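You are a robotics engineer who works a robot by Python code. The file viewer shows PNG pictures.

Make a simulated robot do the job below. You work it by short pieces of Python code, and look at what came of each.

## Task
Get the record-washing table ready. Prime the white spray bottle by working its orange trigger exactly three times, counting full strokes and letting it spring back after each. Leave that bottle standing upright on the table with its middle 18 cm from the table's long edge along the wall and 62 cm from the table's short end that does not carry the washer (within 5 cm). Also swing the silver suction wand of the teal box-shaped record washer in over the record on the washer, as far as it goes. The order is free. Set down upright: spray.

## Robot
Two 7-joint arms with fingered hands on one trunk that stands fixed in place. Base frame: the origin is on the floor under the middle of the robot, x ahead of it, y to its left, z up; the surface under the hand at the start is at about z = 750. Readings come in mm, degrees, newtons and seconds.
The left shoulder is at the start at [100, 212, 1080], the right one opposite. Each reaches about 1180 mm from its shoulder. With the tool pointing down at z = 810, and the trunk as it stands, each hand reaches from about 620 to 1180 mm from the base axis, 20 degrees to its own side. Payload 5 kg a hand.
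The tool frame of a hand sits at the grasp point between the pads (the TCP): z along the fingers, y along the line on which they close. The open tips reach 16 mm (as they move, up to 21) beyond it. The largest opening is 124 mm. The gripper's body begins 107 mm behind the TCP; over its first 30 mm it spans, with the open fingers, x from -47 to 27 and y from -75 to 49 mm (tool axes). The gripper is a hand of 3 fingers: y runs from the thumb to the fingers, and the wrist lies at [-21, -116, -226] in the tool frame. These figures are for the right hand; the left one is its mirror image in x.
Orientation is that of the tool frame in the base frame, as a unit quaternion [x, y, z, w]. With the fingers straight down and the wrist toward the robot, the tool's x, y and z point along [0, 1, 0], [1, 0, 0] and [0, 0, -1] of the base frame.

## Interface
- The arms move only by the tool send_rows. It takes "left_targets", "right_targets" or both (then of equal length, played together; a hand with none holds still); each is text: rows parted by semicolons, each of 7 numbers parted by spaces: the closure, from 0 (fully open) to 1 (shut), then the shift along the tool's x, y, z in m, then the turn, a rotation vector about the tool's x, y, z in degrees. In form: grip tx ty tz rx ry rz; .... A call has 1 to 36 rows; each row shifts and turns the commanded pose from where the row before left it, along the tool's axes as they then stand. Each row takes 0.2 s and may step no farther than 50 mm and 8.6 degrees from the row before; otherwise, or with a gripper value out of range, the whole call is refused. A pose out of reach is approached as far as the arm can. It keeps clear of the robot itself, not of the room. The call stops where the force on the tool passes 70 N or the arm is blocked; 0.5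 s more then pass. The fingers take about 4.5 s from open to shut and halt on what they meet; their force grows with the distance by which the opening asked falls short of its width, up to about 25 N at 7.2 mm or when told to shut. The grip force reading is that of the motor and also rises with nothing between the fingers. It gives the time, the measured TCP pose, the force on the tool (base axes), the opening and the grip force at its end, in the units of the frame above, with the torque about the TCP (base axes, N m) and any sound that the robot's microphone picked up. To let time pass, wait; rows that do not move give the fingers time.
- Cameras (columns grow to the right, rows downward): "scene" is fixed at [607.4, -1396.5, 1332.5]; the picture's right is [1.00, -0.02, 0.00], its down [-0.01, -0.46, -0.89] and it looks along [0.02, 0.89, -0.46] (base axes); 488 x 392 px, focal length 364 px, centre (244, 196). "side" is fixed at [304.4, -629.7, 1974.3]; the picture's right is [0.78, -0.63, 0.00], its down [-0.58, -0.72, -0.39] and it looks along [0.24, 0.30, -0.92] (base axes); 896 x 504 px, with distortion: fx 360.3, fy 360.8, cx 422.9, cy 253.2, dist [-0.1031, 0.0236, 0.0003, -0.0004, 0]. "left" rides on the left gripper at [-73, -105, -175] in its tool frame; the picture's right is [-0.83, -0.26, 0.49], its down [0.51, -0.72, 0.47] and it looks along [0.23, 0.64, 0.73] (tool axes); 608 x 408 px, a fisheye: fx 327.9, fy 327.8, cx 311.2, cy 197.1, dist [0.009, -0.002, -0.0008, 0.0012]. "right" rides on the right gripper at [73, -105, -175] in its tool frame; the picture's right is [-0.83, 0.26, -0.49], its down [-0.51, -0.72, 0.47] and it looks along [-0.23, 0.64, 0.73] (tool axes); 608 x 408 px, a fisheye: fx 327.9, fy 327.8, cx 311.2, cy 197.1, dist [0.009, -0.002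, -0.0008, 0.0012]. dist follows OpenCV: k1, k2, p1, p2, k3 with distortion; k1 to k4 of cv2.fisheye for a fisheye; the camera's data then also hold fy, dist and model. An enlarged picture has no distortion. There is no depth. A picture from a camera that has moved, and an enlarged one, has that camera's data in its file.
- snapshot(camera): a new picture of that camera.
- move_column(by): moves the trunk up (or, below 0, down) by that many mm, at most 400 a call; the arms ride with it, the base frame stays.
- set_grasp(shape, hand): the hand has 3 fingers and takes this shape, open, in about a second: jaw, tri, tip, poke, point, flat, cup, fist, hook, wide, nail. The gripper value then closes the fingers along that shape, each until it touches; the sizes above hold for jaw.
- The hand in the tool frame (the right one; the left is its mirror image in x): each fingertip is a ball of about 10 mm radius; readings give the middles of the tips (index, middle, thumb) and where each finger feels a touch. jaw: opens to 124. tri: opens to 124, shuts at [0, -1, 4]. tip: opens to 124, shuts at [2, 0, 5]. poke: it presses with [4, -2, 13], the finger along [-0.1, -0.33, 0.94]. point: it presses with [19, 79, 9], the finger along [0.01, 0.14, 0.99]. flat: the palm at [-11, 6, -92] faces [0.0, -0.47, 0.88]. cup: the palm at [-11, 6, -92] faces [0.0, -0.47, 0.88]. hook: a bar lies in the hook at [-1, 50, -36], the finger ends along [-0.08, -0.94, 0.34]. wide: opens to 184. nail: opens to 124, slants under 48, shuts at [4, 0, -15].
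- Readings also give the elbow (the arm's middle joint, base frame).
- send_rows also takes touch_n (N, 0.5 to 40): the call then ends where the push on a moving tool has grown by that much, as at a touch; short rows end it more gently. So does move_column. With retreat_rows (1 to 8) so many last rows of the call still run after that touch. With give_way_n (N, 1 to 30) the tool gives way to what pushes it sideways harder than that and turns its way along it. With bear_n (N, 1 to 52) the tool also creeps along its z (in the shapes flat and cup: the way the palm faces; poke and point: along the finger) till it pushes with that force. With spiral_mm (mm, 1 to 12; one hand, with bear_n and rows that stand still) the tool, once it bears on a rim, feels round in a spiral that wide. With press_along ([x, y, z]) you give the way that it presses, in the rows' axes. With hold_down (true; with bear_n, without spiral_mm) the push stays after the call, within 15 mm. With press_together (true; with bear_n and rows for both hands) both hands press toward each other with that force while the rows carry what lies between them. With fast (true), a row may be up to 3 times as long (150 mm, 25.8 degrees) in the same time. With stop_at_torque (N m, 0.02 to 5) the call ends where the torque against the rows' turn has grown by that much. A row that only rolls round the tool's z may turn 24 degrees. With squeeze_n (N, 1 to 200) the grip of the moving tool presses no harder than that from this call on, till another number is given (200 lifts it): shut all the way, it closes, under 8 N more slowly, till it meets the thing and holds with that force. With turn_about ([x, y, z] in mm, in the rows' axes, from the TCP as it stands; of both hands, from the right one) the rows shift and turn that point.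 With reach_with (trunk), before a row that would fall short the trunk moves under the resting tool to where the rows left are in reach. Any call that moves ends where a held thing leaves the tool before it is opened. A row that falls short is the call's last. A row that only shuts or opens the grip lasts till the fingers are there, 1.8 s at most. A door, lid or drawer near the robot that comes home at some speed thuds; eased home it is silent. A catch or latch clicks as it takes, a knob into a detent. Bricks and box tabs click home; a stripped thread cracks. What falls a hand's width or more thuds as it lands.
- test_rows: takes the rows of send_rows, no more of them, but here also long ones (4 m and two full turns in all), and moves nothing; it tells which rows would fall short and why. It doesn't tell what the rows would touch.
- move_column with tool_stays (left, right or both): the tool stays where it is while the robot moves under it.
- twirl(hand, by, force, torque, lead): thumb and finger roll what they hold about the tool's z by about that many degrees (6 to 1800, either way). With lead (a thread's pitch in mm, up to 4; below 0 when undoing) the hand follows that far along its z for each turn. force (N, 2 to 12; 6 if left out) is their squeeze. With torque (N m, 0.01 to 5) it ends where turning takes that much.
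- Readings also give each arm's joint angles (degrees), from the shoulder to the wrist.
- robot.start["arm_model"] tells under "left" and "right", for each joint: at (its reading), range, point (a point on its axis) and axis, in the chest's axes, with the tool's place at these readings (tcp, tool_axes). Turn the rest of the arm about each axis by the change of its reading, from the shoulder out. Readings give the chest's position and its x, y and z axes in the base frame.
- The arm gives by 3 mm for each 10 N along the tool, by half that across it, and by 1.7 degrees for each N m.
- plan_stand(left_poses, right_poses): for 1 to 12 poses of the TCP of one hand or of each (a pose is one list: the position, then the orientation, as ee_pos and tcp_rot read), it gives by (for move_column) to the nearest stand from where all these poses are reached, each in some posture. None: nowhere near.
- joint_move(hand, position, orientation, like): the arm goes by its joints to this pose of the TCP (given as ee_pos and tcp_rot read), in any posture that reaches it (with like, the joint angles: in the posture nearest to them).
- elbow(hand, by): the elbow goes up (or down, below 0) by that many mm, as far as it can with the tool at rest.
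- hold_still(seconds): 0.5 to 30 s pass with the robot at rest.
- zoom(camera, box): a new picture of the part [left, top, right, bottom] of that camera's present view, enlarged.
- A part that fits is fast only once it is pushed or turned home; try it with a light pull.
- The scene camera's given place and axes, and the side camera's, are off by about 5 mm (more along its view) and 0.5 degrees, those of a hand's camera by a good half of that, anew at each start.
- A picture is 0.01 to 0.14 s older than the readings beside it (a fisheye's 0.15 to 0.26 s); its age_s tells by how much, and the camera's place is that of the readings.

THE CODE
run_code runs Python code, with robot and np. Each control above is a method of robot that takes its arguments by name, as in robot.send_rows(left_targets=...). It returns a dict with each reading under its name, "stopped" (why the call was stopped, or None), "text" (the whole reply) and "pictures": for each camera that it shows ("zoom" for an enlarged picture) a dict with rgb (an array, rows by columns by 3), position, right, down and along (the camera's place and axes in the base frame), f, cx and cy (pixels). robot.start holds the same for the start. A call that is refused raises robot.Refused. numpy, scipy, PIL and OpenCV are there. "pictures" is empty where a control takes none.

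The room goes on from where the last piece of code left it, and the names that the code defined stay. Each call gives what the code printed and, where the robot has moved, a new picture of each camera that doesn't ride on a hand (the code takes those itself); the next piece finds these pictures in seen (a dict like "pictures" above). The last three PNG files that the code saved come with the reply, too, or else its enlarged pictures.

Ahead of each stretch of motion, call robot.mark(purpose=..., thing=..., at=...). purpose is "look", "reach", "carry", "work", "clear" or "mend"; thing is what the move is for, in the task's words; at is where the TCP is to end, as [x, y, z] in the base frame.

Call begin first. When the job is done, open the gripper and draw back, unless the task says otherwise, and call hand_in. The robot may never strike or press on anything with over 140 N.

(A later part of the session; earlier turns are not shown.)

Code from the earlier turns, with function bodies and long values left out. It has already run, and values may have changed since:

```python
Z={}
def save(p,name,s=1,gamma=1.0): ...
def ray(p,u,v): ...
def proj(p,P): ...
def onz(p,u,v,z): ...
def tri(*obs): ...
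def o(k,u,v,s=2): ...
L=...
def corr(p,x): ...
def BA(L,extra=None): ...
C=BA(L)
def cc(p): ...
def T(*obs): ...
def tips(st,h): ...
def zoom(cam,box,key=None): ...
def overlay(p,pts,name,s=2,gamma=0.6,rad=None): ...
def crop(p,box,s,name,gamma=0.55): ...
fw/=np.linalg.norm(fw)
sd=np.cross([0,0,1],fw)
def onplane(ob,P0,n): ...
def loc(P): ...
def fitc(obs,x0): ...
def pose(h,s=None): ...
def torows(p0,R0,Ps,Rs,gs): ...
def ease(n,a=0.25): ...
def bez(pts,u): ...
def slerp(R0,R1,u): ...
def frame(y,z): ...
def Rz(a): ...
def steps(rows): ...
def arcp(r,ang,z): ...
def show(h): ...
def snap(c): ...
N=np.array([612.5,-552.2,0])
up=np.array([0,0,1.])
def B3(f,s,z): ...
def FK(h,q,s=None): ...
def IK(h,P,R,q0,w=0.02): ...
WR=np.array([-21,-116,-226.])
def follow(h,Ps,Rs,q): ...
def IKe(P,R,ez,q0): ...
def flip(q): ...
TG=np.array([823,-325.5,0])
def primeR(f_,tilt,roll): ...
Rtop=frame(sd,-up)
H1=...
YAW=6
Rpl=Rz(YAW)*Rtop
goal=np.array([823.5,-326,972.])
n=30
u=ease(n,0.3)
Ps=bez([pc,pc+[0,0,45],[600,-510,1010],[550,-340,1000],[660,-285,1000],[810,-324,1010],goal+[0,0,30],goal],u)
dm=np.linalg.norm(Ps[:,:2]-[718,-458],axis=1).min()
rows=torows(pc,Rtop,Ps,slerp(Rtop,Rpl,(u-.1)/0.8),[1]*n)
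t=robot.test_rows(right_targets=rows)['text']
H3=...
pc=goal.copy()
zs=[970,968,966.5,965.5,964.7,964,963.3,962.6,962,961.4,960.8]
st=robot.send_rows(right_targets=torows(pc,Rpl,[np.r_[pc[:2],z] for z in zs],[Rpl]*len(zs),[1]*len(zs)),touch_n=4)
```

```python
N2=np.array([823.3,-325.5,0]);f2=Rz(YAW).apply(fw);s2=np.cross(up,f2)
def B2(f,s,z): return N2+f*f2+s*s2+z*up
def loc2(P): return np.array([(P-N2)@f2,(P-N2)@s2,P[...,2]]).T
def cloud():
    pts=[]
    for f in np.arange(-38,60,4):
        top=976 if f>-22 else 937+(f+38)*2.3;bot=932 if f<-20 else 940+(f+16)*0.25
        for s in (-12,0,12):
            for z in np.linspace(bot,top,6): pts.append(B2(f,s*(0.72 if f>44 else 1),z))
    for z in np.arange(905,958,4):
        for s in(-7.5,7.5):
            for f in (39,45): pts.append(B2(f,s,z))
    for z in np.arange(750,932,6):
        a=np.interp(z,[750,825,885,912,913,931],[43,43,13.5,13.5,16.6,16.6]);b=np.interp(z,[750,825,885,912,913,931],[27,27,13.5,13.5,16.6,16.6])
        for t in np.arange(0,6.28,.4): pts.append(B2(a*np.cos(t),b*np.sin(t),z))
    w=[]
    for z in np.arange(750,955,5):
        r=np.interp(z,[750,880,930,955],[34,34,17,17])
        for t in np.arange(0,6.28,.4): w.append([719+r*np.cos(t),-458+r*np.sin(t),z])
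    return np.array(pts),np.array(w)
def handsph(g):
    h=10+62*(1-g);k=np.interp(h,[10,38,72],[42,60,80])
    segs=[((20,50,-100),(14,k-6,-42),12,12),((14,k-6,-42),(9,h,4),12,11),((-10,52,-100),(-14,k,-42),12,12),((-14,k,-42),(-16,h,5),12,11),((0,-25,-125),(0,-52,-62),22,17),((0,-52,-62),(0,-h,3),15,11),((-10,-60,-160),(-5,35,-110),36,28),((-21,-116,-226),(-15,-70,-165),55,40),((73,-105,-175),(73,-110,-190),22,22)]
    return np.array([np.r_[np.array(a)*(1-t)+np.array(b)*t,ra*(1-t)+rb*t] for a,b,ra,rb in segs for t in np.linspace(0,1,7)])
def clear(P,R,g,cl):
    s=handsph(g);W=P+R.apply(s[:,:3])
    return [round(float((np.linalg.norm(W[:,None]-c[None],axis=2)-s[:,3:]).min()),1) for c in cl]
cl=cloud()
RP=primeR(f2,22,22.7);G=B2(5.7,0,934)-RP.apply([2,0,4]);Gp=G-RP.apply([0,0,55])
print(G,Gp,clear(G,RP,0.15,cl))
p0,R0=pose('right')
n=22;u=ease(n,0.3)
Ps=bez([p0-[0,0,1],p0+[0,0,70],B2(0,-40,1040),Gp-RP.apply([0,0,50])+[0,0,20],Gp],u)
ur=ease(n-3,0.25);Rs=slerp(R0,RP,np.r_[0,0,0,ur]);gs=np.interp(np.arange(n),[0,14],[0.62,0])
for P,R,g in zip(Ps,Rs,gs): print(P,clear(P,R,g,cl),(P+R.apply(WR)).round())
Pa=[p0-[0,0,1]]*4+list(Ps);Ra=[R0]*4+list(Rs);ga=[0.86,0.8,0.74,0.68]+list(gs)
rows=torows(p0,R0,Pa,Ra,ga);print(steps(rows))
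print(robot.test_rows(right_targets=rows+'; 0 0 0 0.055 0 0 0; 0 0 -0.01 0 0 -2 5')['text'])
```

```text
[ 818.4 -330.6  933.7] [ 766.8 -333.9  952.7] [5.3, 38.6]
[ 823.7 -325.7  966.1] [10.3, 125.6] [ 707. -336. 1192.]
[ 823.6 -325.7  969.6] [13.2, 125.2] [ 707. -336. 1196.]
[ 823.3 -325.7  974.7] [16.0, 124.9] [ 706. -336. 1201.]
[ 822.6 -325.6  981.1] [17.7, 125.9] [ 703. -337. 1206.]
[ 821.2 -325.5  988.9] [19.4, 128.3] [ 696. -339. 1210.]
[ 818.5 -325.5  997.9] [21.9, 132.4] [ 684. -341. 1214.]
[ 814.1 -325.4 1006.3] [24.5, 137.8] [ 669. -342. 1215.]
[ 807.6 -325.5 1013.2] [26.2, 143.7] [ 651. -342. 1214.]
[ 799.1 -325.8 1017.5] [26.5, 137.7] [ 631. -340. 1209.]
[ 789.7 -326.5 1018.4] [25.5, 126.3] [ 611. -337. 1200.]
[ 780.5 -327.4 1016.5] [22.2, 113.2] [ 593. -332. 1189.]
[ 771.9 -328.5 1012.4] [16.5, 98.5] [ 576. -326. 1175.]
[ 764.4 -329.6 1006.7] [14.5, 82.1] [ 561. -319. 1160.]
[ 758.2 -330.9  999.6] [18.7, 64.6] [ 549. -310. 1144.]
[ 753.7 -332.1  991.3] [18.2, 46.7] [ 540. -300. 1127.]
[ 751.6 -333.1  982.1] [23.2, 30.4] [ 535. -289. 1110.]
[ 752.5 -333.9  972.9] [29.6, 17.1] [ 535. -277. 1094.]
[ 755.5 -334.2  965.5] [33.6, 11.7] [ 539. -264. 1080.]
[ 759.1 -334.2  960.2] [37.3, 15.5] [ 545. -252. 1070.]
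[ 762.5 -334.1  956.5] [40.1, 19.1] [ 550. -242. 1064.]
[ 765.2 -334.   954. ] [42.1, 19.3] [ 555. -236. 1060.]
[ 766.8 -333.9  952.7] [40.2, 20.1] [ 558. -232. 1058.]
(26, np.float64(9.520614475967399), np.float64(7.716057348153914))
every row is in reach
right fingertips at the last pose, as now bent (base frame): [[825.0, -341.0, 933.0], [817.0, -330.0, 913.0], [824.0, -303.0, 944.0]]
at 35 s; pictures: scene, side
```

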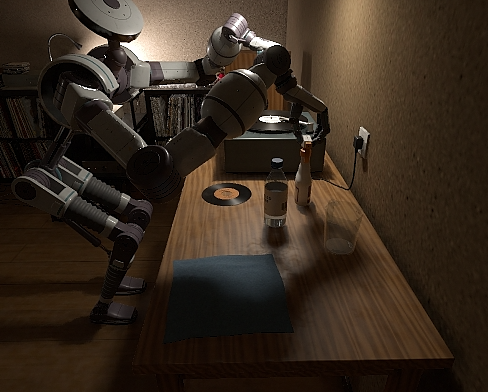

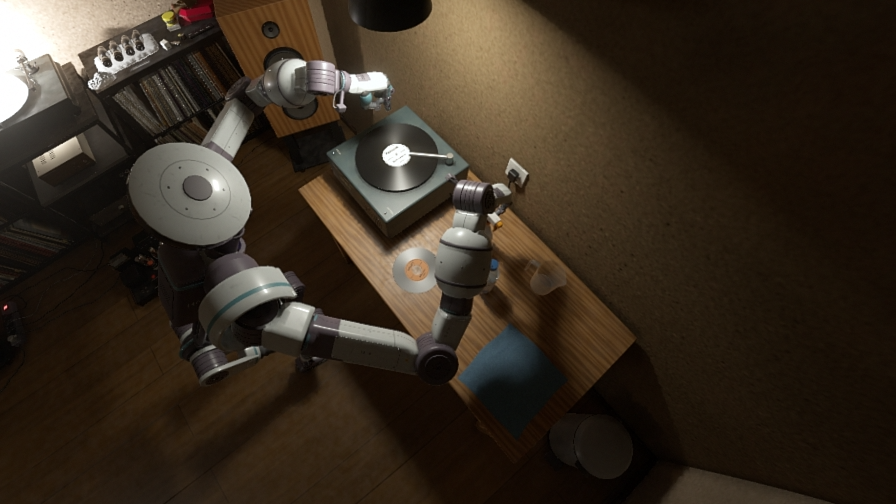

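```python
Gp=G-RP.apply([0,4,28])+[0,0,6]
n=20;u=ease(n,0.3)
Ps=bez([p0-[0,0,1],p0+[0,0,62],B2(0,-30,1025),Gp-RP.apply([0,3,22])+[0,0,25],Gp],u)
ur=ease(n-2,0.2);Rs=slerp(R0,RP,np.r_[0,0,ur]);gs=np.interp(np.arange(n),[0,14],[0.62,0])
cs=np.array([clear(P,R,min(g+0.06,0.66),cl) for P,R,g in zip(Ps,Rs,gs)]);print(cs.T)
Pa=[p0-[0,0,1]]*2+list(Ps);Ra=[R0]*2+list(Rs);ga=[1,0.66]+list(gs)
rows=torows(p0,R0,Pa,Ra,ga);print(steps(rows))
t=robot.test_rows(right_targets=rows)['text'];print(t)
if t.startswith('every') and cs[0:,0].min()>7.5 and cs[4:,0].min()>11 and cs[:,1].min()>22:
    rl=rows.split('; ')
    robot.mark(purpose='clear',thing='white spray bottle',at=(p0-[0,0,1]).tolist())
    st=robot.send_rows(right_targets='; '.join(rl[:2]));print(st['right_opening'],st['right_force'],st['stopped'])
    zoom('scene',[265,125,345,189],'b2s');zoom('right',[215,205,335,325],'b2h');zoom('side',[430,180,560,253],'b2d')
    if st['right_opening']>38 and not st['stopped']:
        robot.mark(purpose='reach',thing='orange trigger',at=G.tolist())
        st=robot.send_rows(right_targets='; '.join(rl[2:]));show('right')
        overlay(zoom('scene',[255,120,345,192],'b3s'),tips(st,'right'),'o',rad=10)
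        overlay(zoom('side',[420,180,550,253],'b3d'),tips(st,'right'),'p',1.5,rad=10)
        H4=snap('right');overlay(H4,tips(st,'right'),'r')
```

```text
[[  7.8   9.5  12.1  13.4  13.9  15.1  16.7  17.6  16.   11.3   3.7  -5.3  -5.7  -5.6  -1.4   1.8   8.6  15.6  19.3  18.9]
 [126.3 126.4 127.  129.  132.8 138.1 143.7 139.2 130.5 117.9 102.8  85.9  68.4  52.1  38.3  29.8  28.3  31.1  31.1  31.4]]
(22, np.float64(7.828090444035506), np.float64(7.799996730768546))
every row is in reach
right fingertips at the last pose, as now bent (base frame): [[799.0, -348.0, 948.0], [791.0, -340.0, 927.0], [797.0, -310.0, 956.0]]
at 35 s; pictures: scene, side
```

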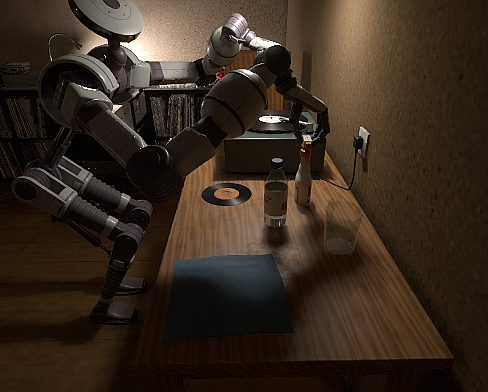

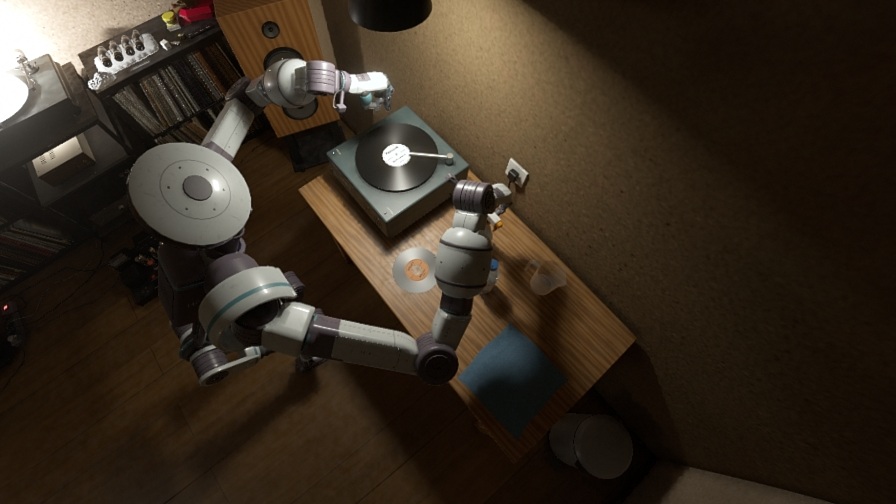

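```python
from scipy.spatial import cKDTree
from scipy.optimize import minimize
trees=[cKDTree(c) for c in cl]
def clear2(P,R,g):
    s=handsph(g);W=P+R.apply(s[:,:3]);return [float((t.query(W)[0]-s[:,3]).min()) for t in trees]
HS=[handsph(min(g+0.06,0.66)) for g in gs];HW=np.array([R.apply(h[:,:3]) for R,h in zip(Rs,HS)]);HR=np.array([h[:,3] for h in HS])
def mk(x): return bez([p0-[0,0,1],p0+[0,0,55],x[:3],x[3:6],Gp],u)
need=np.interp(np.arange(n),[0,6,n-1],[6,17,18])
def cost(x):
    P=mk(x);W=P[:,None]+HW
    c0=(trees[0].query(W)[0]-HR).min(1);c1=(trees[1].query(W)[0]-HR).min(1)
    return np.linalg.norm(np.diff(P,axis=0),axis=1).sum()+3*(np.maximum(0,need-c0)**2).sum()+3*(np.maximum(0,27-c1)**2).sum()+0.3*(np.diff(P,2,axis=0)**2).sum()
s=minimize(cost,np.r_[B2(15,-20,1045),B2(5,-70,990)],method='Nelder-Mead',options={'maxfev':700,'initial_simplex':np.r_[B2(15,-20,1045),B2(5,-70,990)]+np.vstack([np.zeros(6),15*np.eye(6)])})
Ps=mk(s.x);print(loc2(Ps).round().tolist())
cs=np.array([clear2(P,R,min(g+0.06,0.66)) for P,R,g in zip(Ps,Rs,gs)]);print(cs.T)
Pa=[p0-[0,0,1]]*2+list(Ps);Ra=[R0]*2+list(Rs);ga=[1,0.66]+list(gs)
rows=torows(p0,R0,Pa,Ra,ga);print(steps(rows))
t=robot.test_rows(right_targets=rows)['text'];print(t)
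```

```text
[[0.0, 0.0, 966.0], [0.0, 0.0, 970.0], [1.0, -0.0, 975.0], [1.0, -1.0, 981.0], [3.0, -3.0, 989.0], [6.0, -6.0, 997.0], [10.0, -9.0, 1005.0], [16.0, -13.0, 1010.0], [24.0, -15.0, 1011.0], [31.0, -14.0, 1004.0], [33.0, -13.0, 996.0], [33.0, -12.0, 987.0], [32.0, -11.0, 978.0], [28.0, -13.0, 970.0], [23.0, -16.0, 963.0], [18.0, -20.0, 958.0], [13.0, -23.0, 955.0], [10.0, -27.0, 953.0], [7.0, -29.0, 952.0], [6.0, -30.0, 951.0]]
[[  7.8   9.7  11.6  12.4  13.   15.   17.7  21.3  19.8  17.4  17.1  19.4  18.1  16.6  16.6  14.9  15.5  17.7  18.5  18.9]
 [126.3 126.3 126.6 127.9 130.2 133.2 135.7 130.  119.8 109.9  99.2  85.1  67.7  49.9  34.2  24.5  23.7  29.4  30.3  31.4]]
(22, np.float64(9.068550049484207), np.float64(7.799996730768546))
every row is in reach
right fingertips at the last pose, as now bent (base frame): [[799.0, -348.0, 948.0], [791.0, -340.0, 927.0], [797.0, -310.0, 956.0]]
at 35 s; pictures: scene, side
```

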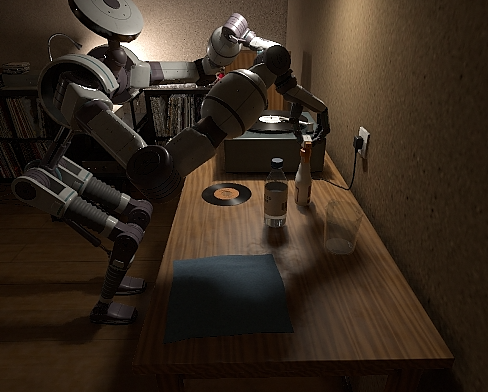

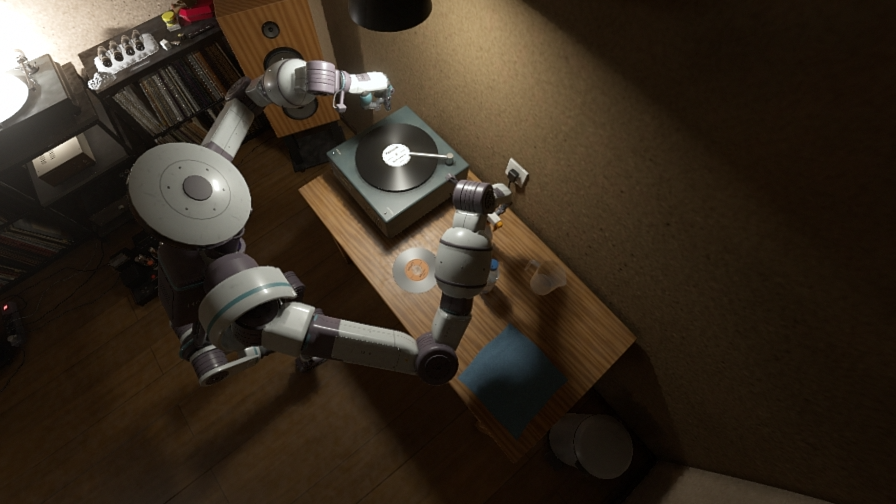

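```python
gs2=np.interp(np.arange(n),[0,14],[0.54,0])
rl=torows(p0,R0,Pa,Ra,[1,0.58]+list(gs2)).split('; ')
robot.mark(purpose='clear',thing='white spray bottle',at=(p0-[0,0,1]).tolist())
st=robot.send_rows(right_targets='; '.join(rl[:2]));print(st['right_opening'],st['right_force'],st['right_ee_pos'],st['stopped'])
zoom('scene',[265,125,345,189],'b2s');zoom('right',[215,205,335,325],'b2h');zoom('side',[430,180,560,253],'b2d')
if st['right_opening']>45 and not st['stopped']:
    robot.mark(purpose='reach',thing='orange trigger',at=G.tolist())
    st=robot.send_rows(right_targets='; '.join(rl[2:]));show('right');print(Gp)
    overlay(zoom('scene',[255,120,345,192],'b3s'),tips(st,'right'),'o',rad=10)
    overlay(zoom('side',[420,180,550,253],'b3d'),tips(st,'right'),'p',1.5,rad=10)
    H4=snap('right');overlay(H4,tips(st,'right'),'r')
```

```text
50.0 [-0.5, -0.5, 0.1] [823.8, -325.2, 962.6] None
t 41.0 stopped None
   right_ee_pos: [793.3, -328.8, 949.5]
   right_tcp_rot: [0.807, -0.143, 0.556, -0.137]
   right_force: [-0.7, -0.1, -0.4]
   right_moment: [0.0, -0.02, 0.01]
   right_opening: 118.0
   right_grip_force: 0.1
   right_shape: jaw
   right_fingertips: [[7.6, 69.5, 4.7], [-16.1, 71.1, 5.6], [-0.1, -71.7, 1.6]]
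   right_joint angles: [91.6, 55.3, -52.6, 125.8, -164.0, 105.3, -4.6]
   right_elbow: [356.9, -589.1, 931.1]
   right joints allow a turn about the tool's z of: [280.0, 0.0]
   trunk travel left (down, up): [-270.0, 293.0]
   chest position: [83.9, -1.7, 1093.0]
   tips [[794.8, -395.5, 928.0], [787.5, -387.8, 906.7], [800.4, -262.6, 976.1]]
[ 792.5 -328.6  950.9]
at 42 s; pictures: scene, side, o.png, p.png, r.png
```

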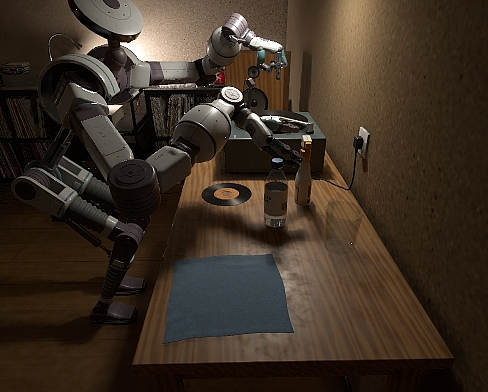

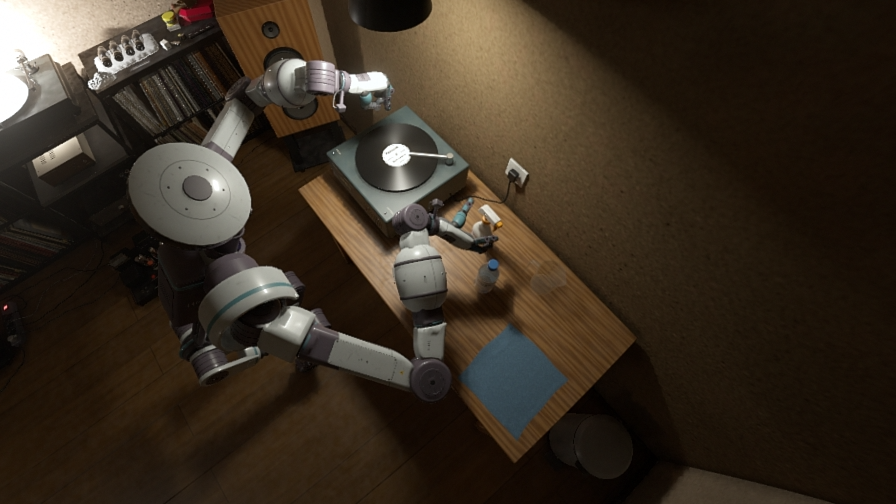

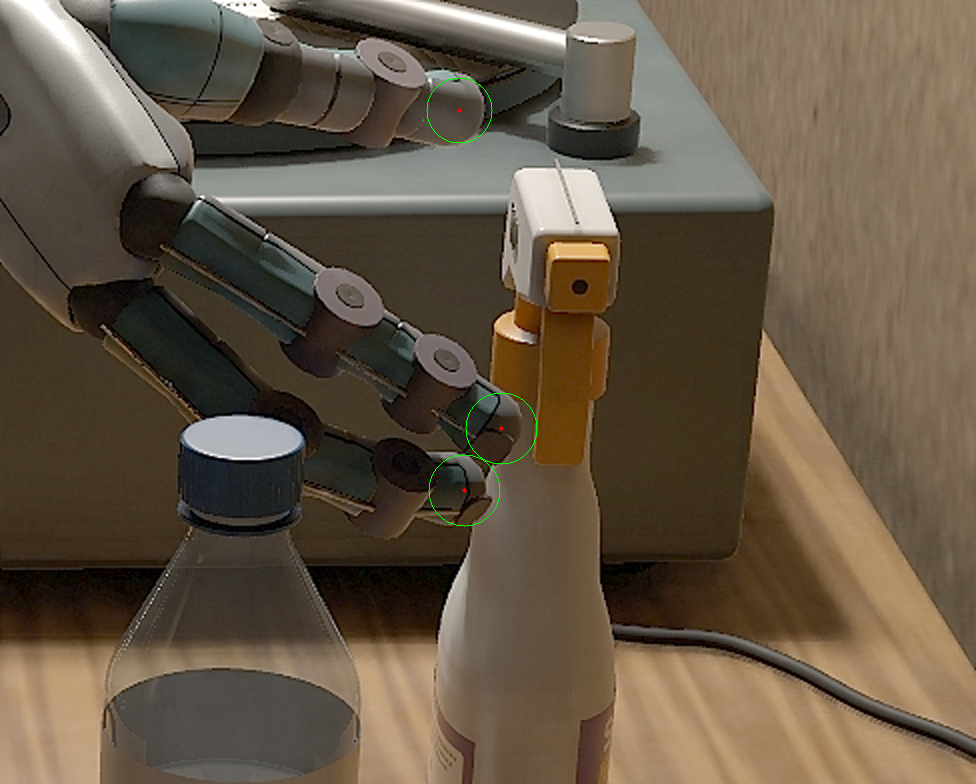

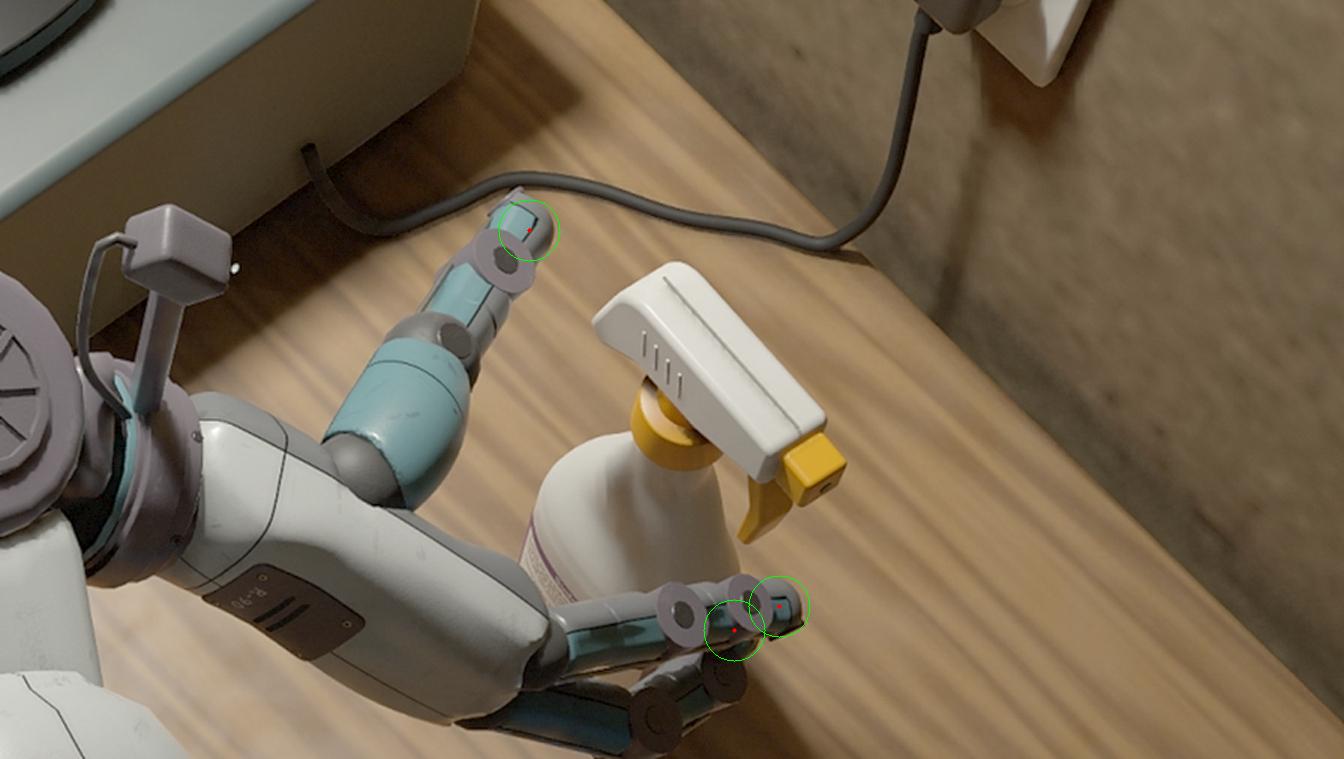

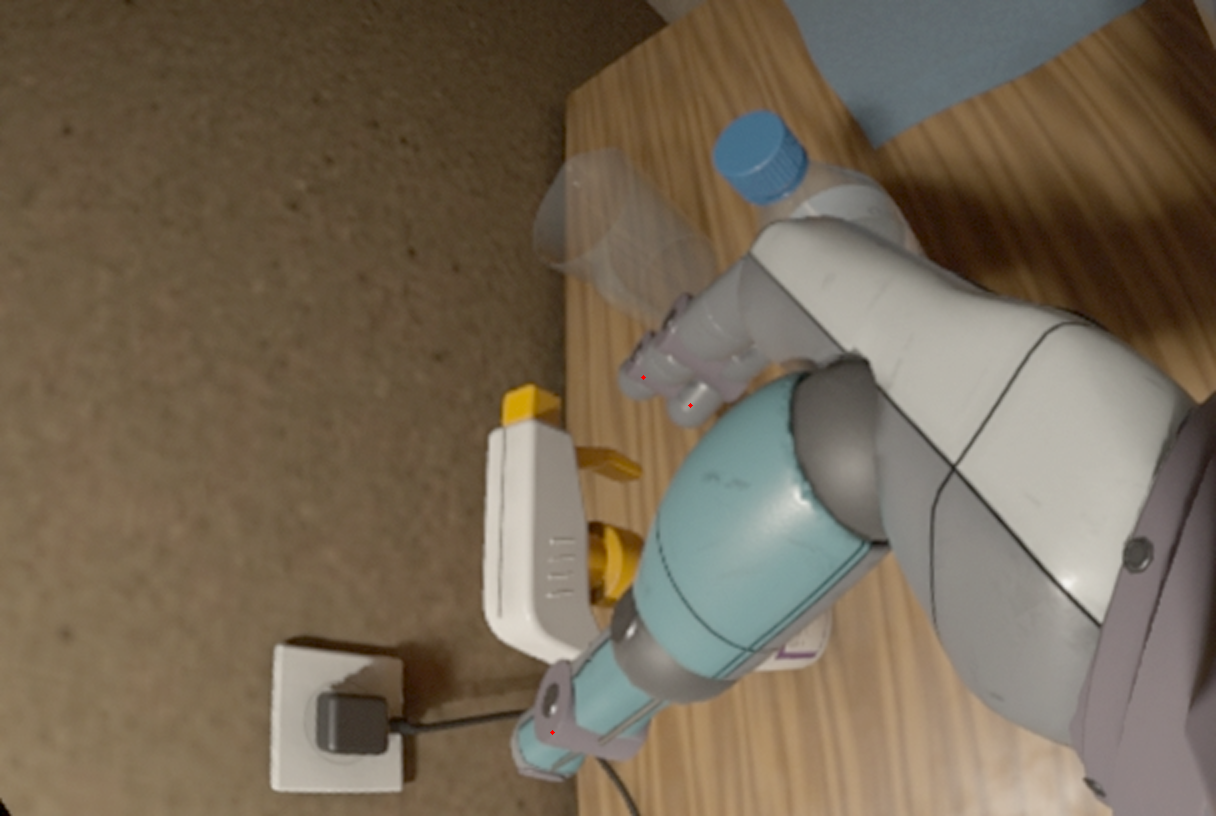

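```python
robot.mark(purpose='reach',thing='orange trigger',at=G.tolist())
st=robot.set_grasp(shape='tip',hand='right');show('right')
save(zoom('right',[215,170,385,340],'h4'),'r',1.6,0.7)
save(zoom('side',[440,195,540,251],'d4'),'p',1.5,0.7)
save(zoom('scene',[270,125,335,177],'s4'),'o',2,0.7)
```

```text
t 42.9 stopped None
   right_ee_pos: [793.2, -328.7, 949.6]
   right_tcp_rot: [0.807, -0.143, 0.556, -0.138]
   right_force: [-0.3, -0.4, -0.3]
   right_moment: [-0.03, 0.03, -0.02]
   right_opening: 111.0
   right_grip_force: 0.0
   right_shape: tip
   right_fingertips: [[0.1, 71.4, 2.3], [-13.0, -2.9, -54.3], [-0.1, -71.7, 1.6]]
   right_joint angles: [91.5, 55.2, -52.5, 125.8, -164.0, 105.3, -4.6]
   right_elbow: [356.9, -589.1, 931.1]
   trunk travel left (down, up): [-270.0, 293.0]
   chest position: [83.8, -1.6, 1093.1]
   tips [[789.9, -394.4, 921.6], [738.1, -324.5, 958.2], [800.2, -262.5, 976.3]]
at 44 s; pictures: scene, side, r.png, p.png, o.png
```

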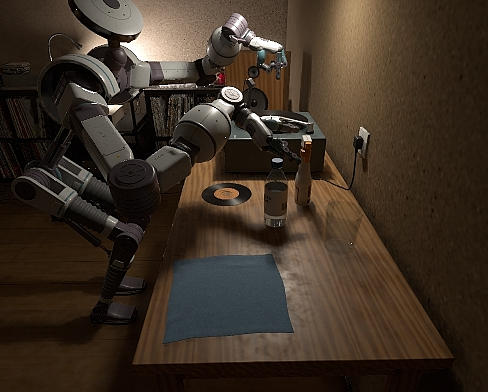

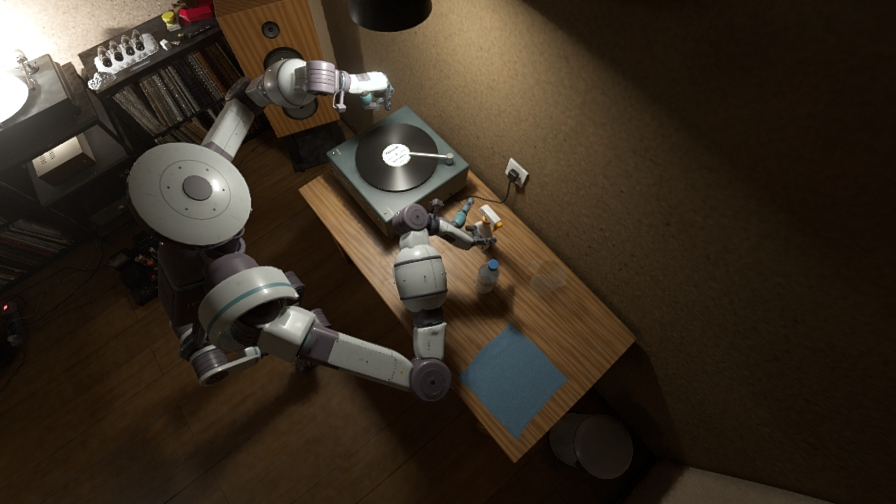

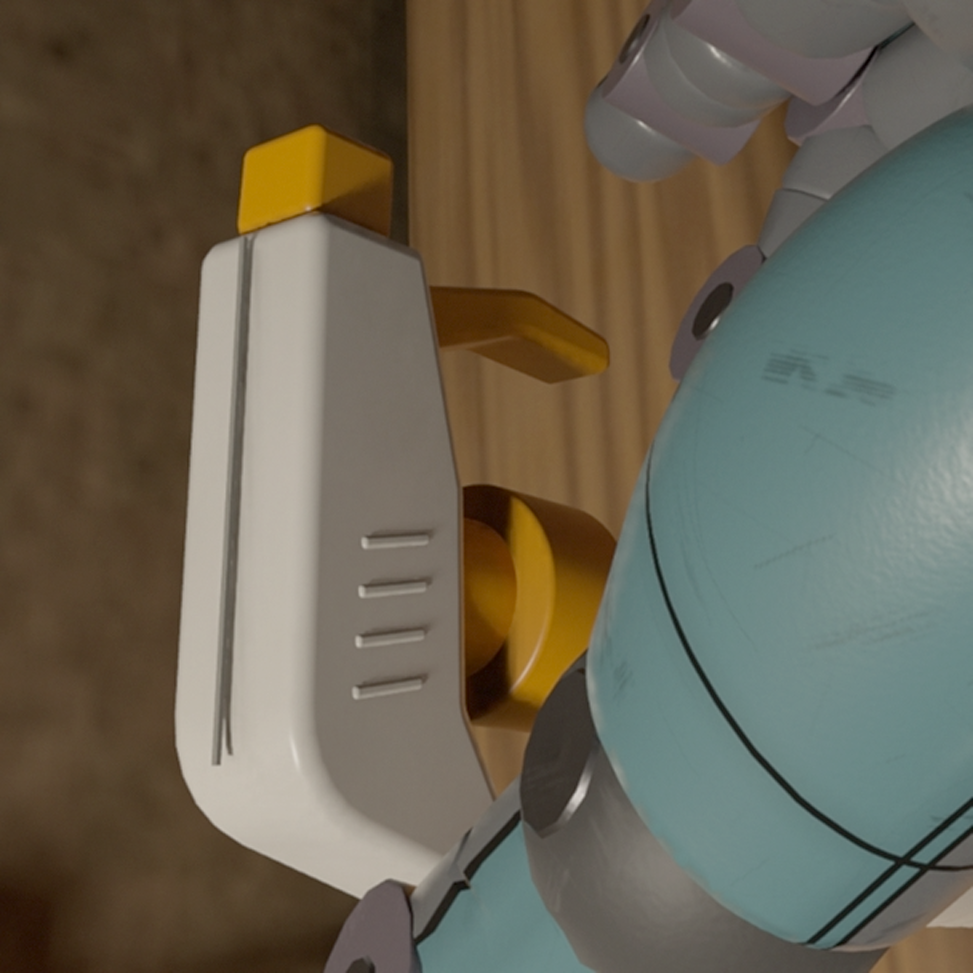

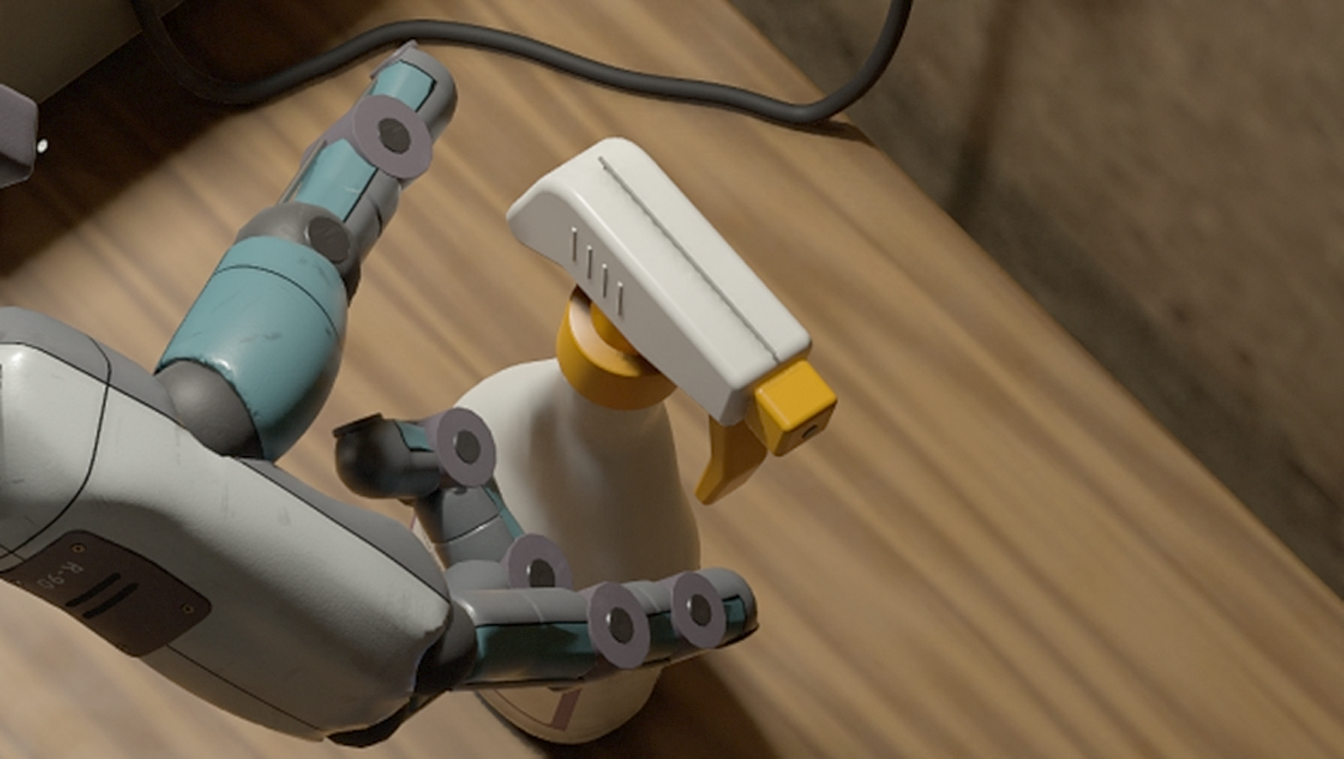

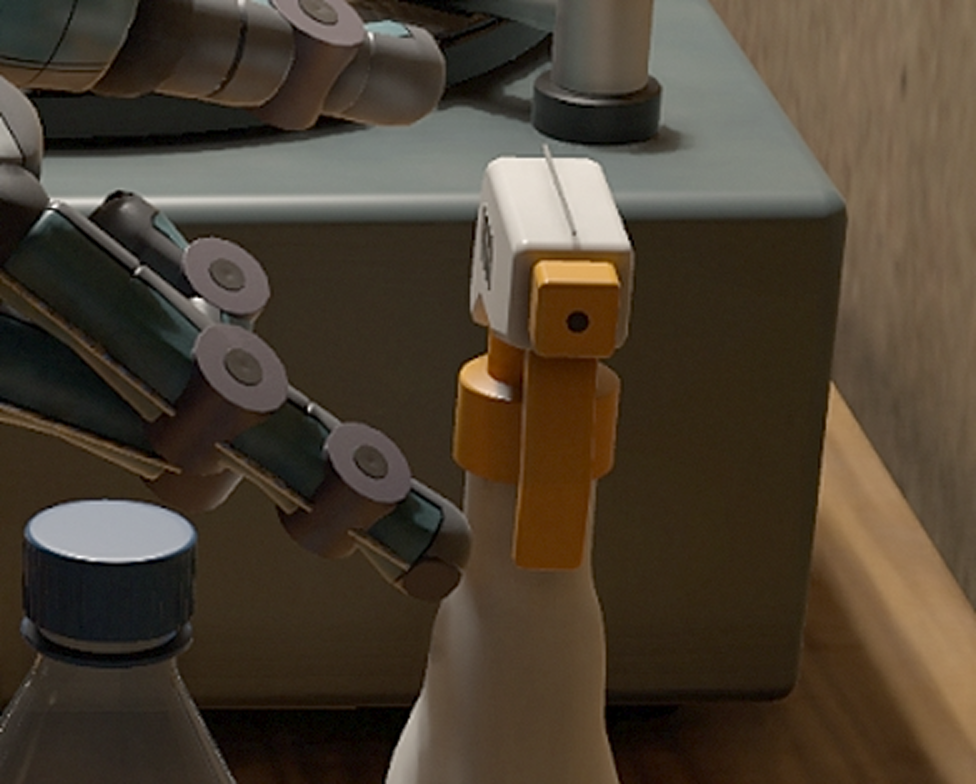

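```python
Z['H1']=H1;Z['H3']=H3;Z['H4']=H4
L2={k:list(v) for k,v in L.items()}
L2['ridge2']+=[o('h1',522,282,1.5)]
L2['cap']+=[o('H1',423,240),o('H4',752,143)]
L2['post']+=[o('H3',78,160)]
L2['wc1']+=[o('H3',226,207)]
L2['cable']+=[o('H3',155,432),o('H1',43,107)]
L2['sock1']+=[o('H3',511,95),o('H4',274,789)]
L2['sock2']+=[o('H3',645,169),o('H4',278,648)]
L2['cl2']+=[o('H4',875,149)]
L2['t2']+=[o('H4',568,96)]
L2['nr1']=[o('h4',248,238,1.6),o('d4',778,362,1.5),o('s4',575,235)]
L2['nr2']=[o('h4',217,764,1.6),o('d4',601,157,1.5),o('s4',545,147)]
L2['nnoz']=[o('h4',318,127,1.6),o('d4',786,431,1.5),o('s4',539,285)]
L2['ntip']=[o('h4',608,352,1.6),o('d4',708,503,1.5),o('s4',517,566)]
C_old=C;C=BA(L2)
for c in C: print(c,np.round(C[c],2).tolist())
for k in ('nr1','nr2','nnoz','ntip','cap','post','t1','t2','ridge1','ridge2'): print(k,T(*L2[k]))
a1=T(*L2['nr1'])[0];a2=T(*L2['nr2'])[0]
f2=a1-a2;f2[2]=0;f2/=np.linalg.norm(f2);s2=np.cross(up,f2);N2=(a1-42.4*f2+a2+24.5*f2)/2;N2[2]=0
print(N2,np.degrees(np.arctan2(f2[1],f2[0])))
for ob in [o('h4',432,287,1.6),o('h4',532,291,1.6),o('h4',606,347,1.6),o('h4',603,371,1.6),o('h4',520,330,1.6),o('h4',440,347,1.6),o('d4',708,504,1.5),o('d4',696,494,1.5),o('d4',727,468,1.5),o('d4',711,457,1.5),o('d4',709,416,1.5)]:
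    print(ob[0]['cam'],loc2(onplane(ob,N2-7*s2,s2)))
print(loc2(tips(st,'right')))
overlay(Z['s4'],tips(st,'right'),'o',rad=10);overlay(Z['d4'],tips(st,'right'),'p',1.5,rad=10)
```

```text
scene [-0.47, 1.62, 0.1, -0.37, 0.1, 0.2]
side [-0.49, -0.03, 4.48, 0.07, -0.04, -0.23]
left [-0.46, -0.06, 2.06, -0.0, -0.07, -0.06]
right [2.48, -2.72, -3.3, 0.15, 0.23, 0.17]
nr1 (array([ 818.9, -367.7,  976.7]), [0.4, 0.5, 0.2])
nr2 (array([ 825.1, -300.9,  973.6]), [0.4, 0.6, 0.4])
nnoz (array([ 809.8, -382. ,  972.3]), [0.6, 0.5, 0.6])
ntip (array([ 813.3, -367.5,  906.6]), [0.3, 0.8, 0.6])
cap (array([ 717.9, -458.6,  951.8]), [0.7, 0.3, 1.2, 0.8, 1.3])
post (array([884.5, -63.3, 942.3]), [0.4, 0.2, 0.3, 0.3, 0.4])
t1 (array([ 411.8, -945.6,  751.6]), [1.1, 1.0, 0.4])
t2 (array([1004.4, -946.6,  752.3]), [0.4, 0.5, 0.3])
ridge1 (array([ 605.6, -593.8,  977.2]), [0.4, 0.4])
ridge2 (array([ 618.4, -528.9,  973.8]), [0.2, 0.1, 0.3])
[ 822.8 -325.4    0. ] -95.24519368299953
right [ 41.6  -7.  948.5]
right [ 47.1  -7.  926.7]
right [ 42.8  -7.  908.5]
right [ 38.7  -7.  909.2]
right [ 40.2  -7.  929.2]
right [ 33.3  -7.  946.2]
side [ 44.4  -7.  911. ]
side [ 40.   -7.  909.3]
side [ 45.4  -7.  932.7]
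side [ 40.   -7.  929.7]
side [ 35.1  -7.  943.6]
[[ 71.7 -26.5 921.6]
 [  6.8 -84.4 958.2]
 [-60.6 -28.3 976.3]]
at 44 s; pictures: o.png, p.png
```

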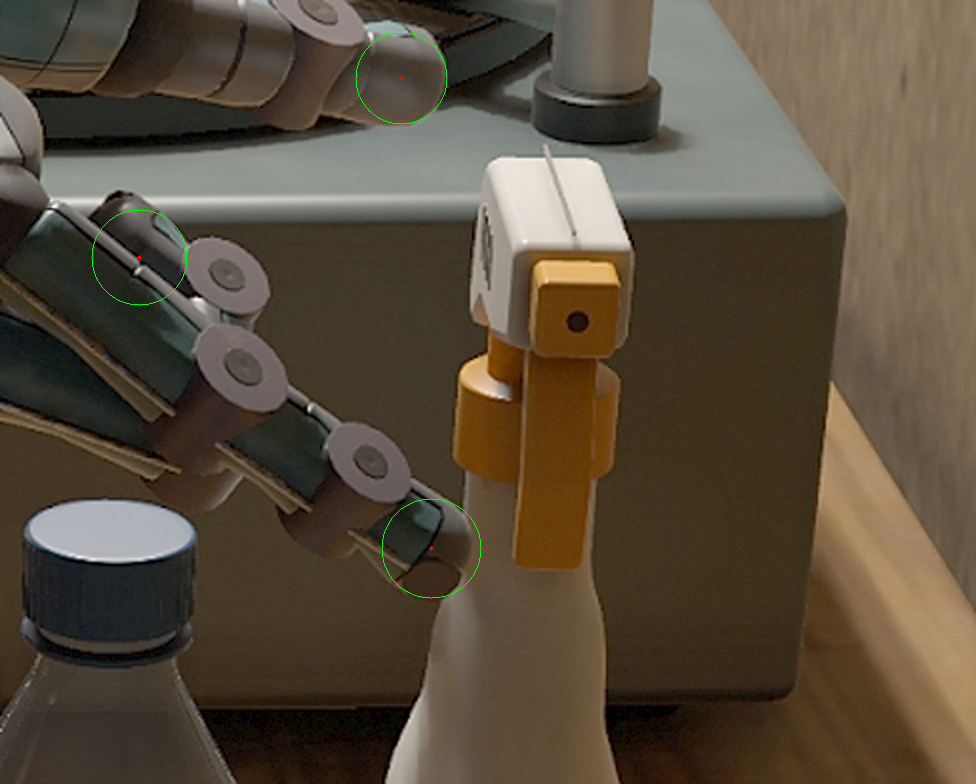

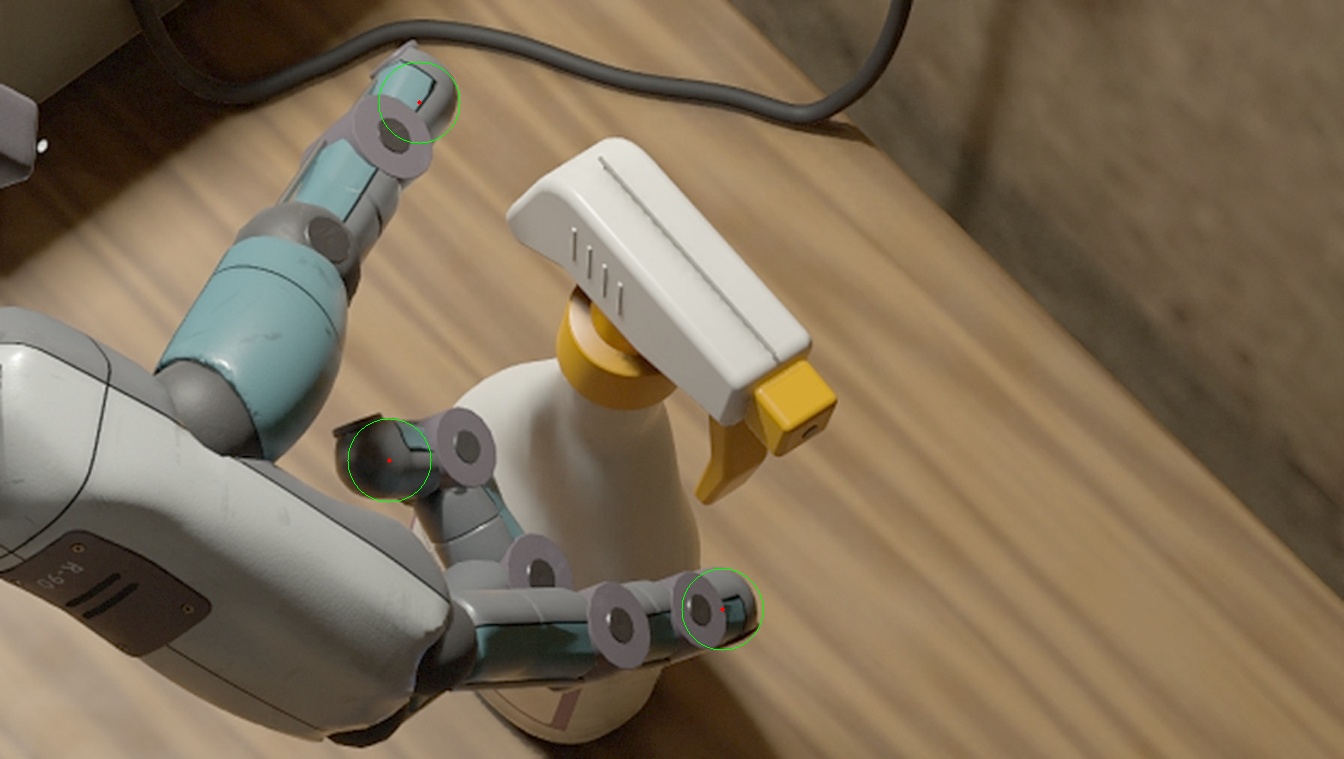

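```python
TH=B2(-42,0.5,953.5);IX=B2(54.5,0.5,914.5)
roll0=np.degrees(np.arctan2(39,96.5));TILT=25
RP=primeR(f2,TILT,roll0);G=(TH+IX)/2-RP.apply([0.3,0,3])
Rc=Ra[-1];pc=Gp.copy()
n=8;u=ease(n,0.35)
Ps=bez([pc,(pc+G)/2,G],u)
rows=torows(pc,Rc,Ps,slerp(Rc,RP,u),np.linspace(0,0.23,n+1)[1:])
t=robot.test_rows(right_targets=rows)['text'];print(t)
def look(tag):
    a=zoom('right',[245,150,415,320],'h'+tag);b=zoom('side',[440,195,540,251],'d'+tag);c=zoom('scene',[270,125,335,177],'s'+tag)
    save(a,'r',1.3,0.7);save(b,'p',1.3,0.7);save(c,'o',2,0.7)
def brief():
    print('t',st['time_s'],'open',st['right_opening'],'grip',st['right_grip_force'],'F(f,s,z)',np.array([f2,s2,up])@st.get('right_mean force',st['right_force']),'M',st['right_moment'],'stop',st['stopped'])
    tp=loc2(tips(st,'right'));print('  index',tp[0],'thumb',tp[2],'dist',np.linalg.norm(tp[0]-tp[2]).round(1),'tcp',loc2(np.array(st['right_ee_pos'])))
    for l in st['text'].split('\n'):
        if l.startswith('right_touch') or not l.startswith(('left','right','chest','time','trunk')): print('  ',l)
if t.startswith('every'):
    robot.mark(purpose='reach',thing='orange trigger',at=G.tolist())
    st=robot.send_rows(right_targets=rows);show('right');brief();print(loc2(G),np.degrees((RP.inv()*pose('right')[1]).as_rotvec()))
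    pc,Rc=G.copy(),RP
    look('5')
```

```text
every row is in reach
right fingertips at the last pose, as now bent (base frame): [[818.0, -397.0, 906.0], [765.0, -328.0, 946.0], [828.0, -265.0, 960.0]]
t 48.1 stopped None
   right_ee_pos: [820.6, -332.7, 933.8]
   right_tcp_rot: [0.821, -0.137, 0.537, -0.14]
   right_force: [-0.3, 0.4, 1.0]
   right_moment: [-0.03, -0.02, 0.0]
   right_opening: 94.3
   right_grip_force: 8.2
   right_shape: tip
   right_fingertips: [[0.0, 52.8, 5.3], [-12.3, -4.0, -57.3], [-0.5, -54.0, 4.0]]
   right_joint angles: [99.8, 56.7, -62.6, 121.2, -158.9, 100.6, -2.1]
   right_elbow: [365.9, -591.8, 968.3]
   right joints allow a turn about the tool's z of: [280.0, -10.0]
   trunk travel left (down, up): [-270.0, 293.0]
   chest position: [83.8, -1.7, 1093.5]
   tips [[821.5, -381.0, 911.9], [763.5, -329.1, 947.0], [828.1, -282.3, 952.2]]
t 48.1 open 94.3 grip 8.2 F(f,s,z) [-0.4 -0.3  1. ] M [-0.03, -0.02, 0.0] stop None
  index [ 55.5   3.8 911.9] thumb [-43.4   1.3 952.2] dist 106.8 tcp [  7.5  -1.6 933.8]
[  6.6  -2.3 934.9] [ 0.6  0.2 -0.1]
at 48 s; pictures: scene, side, r.png, p.png, o.png
```

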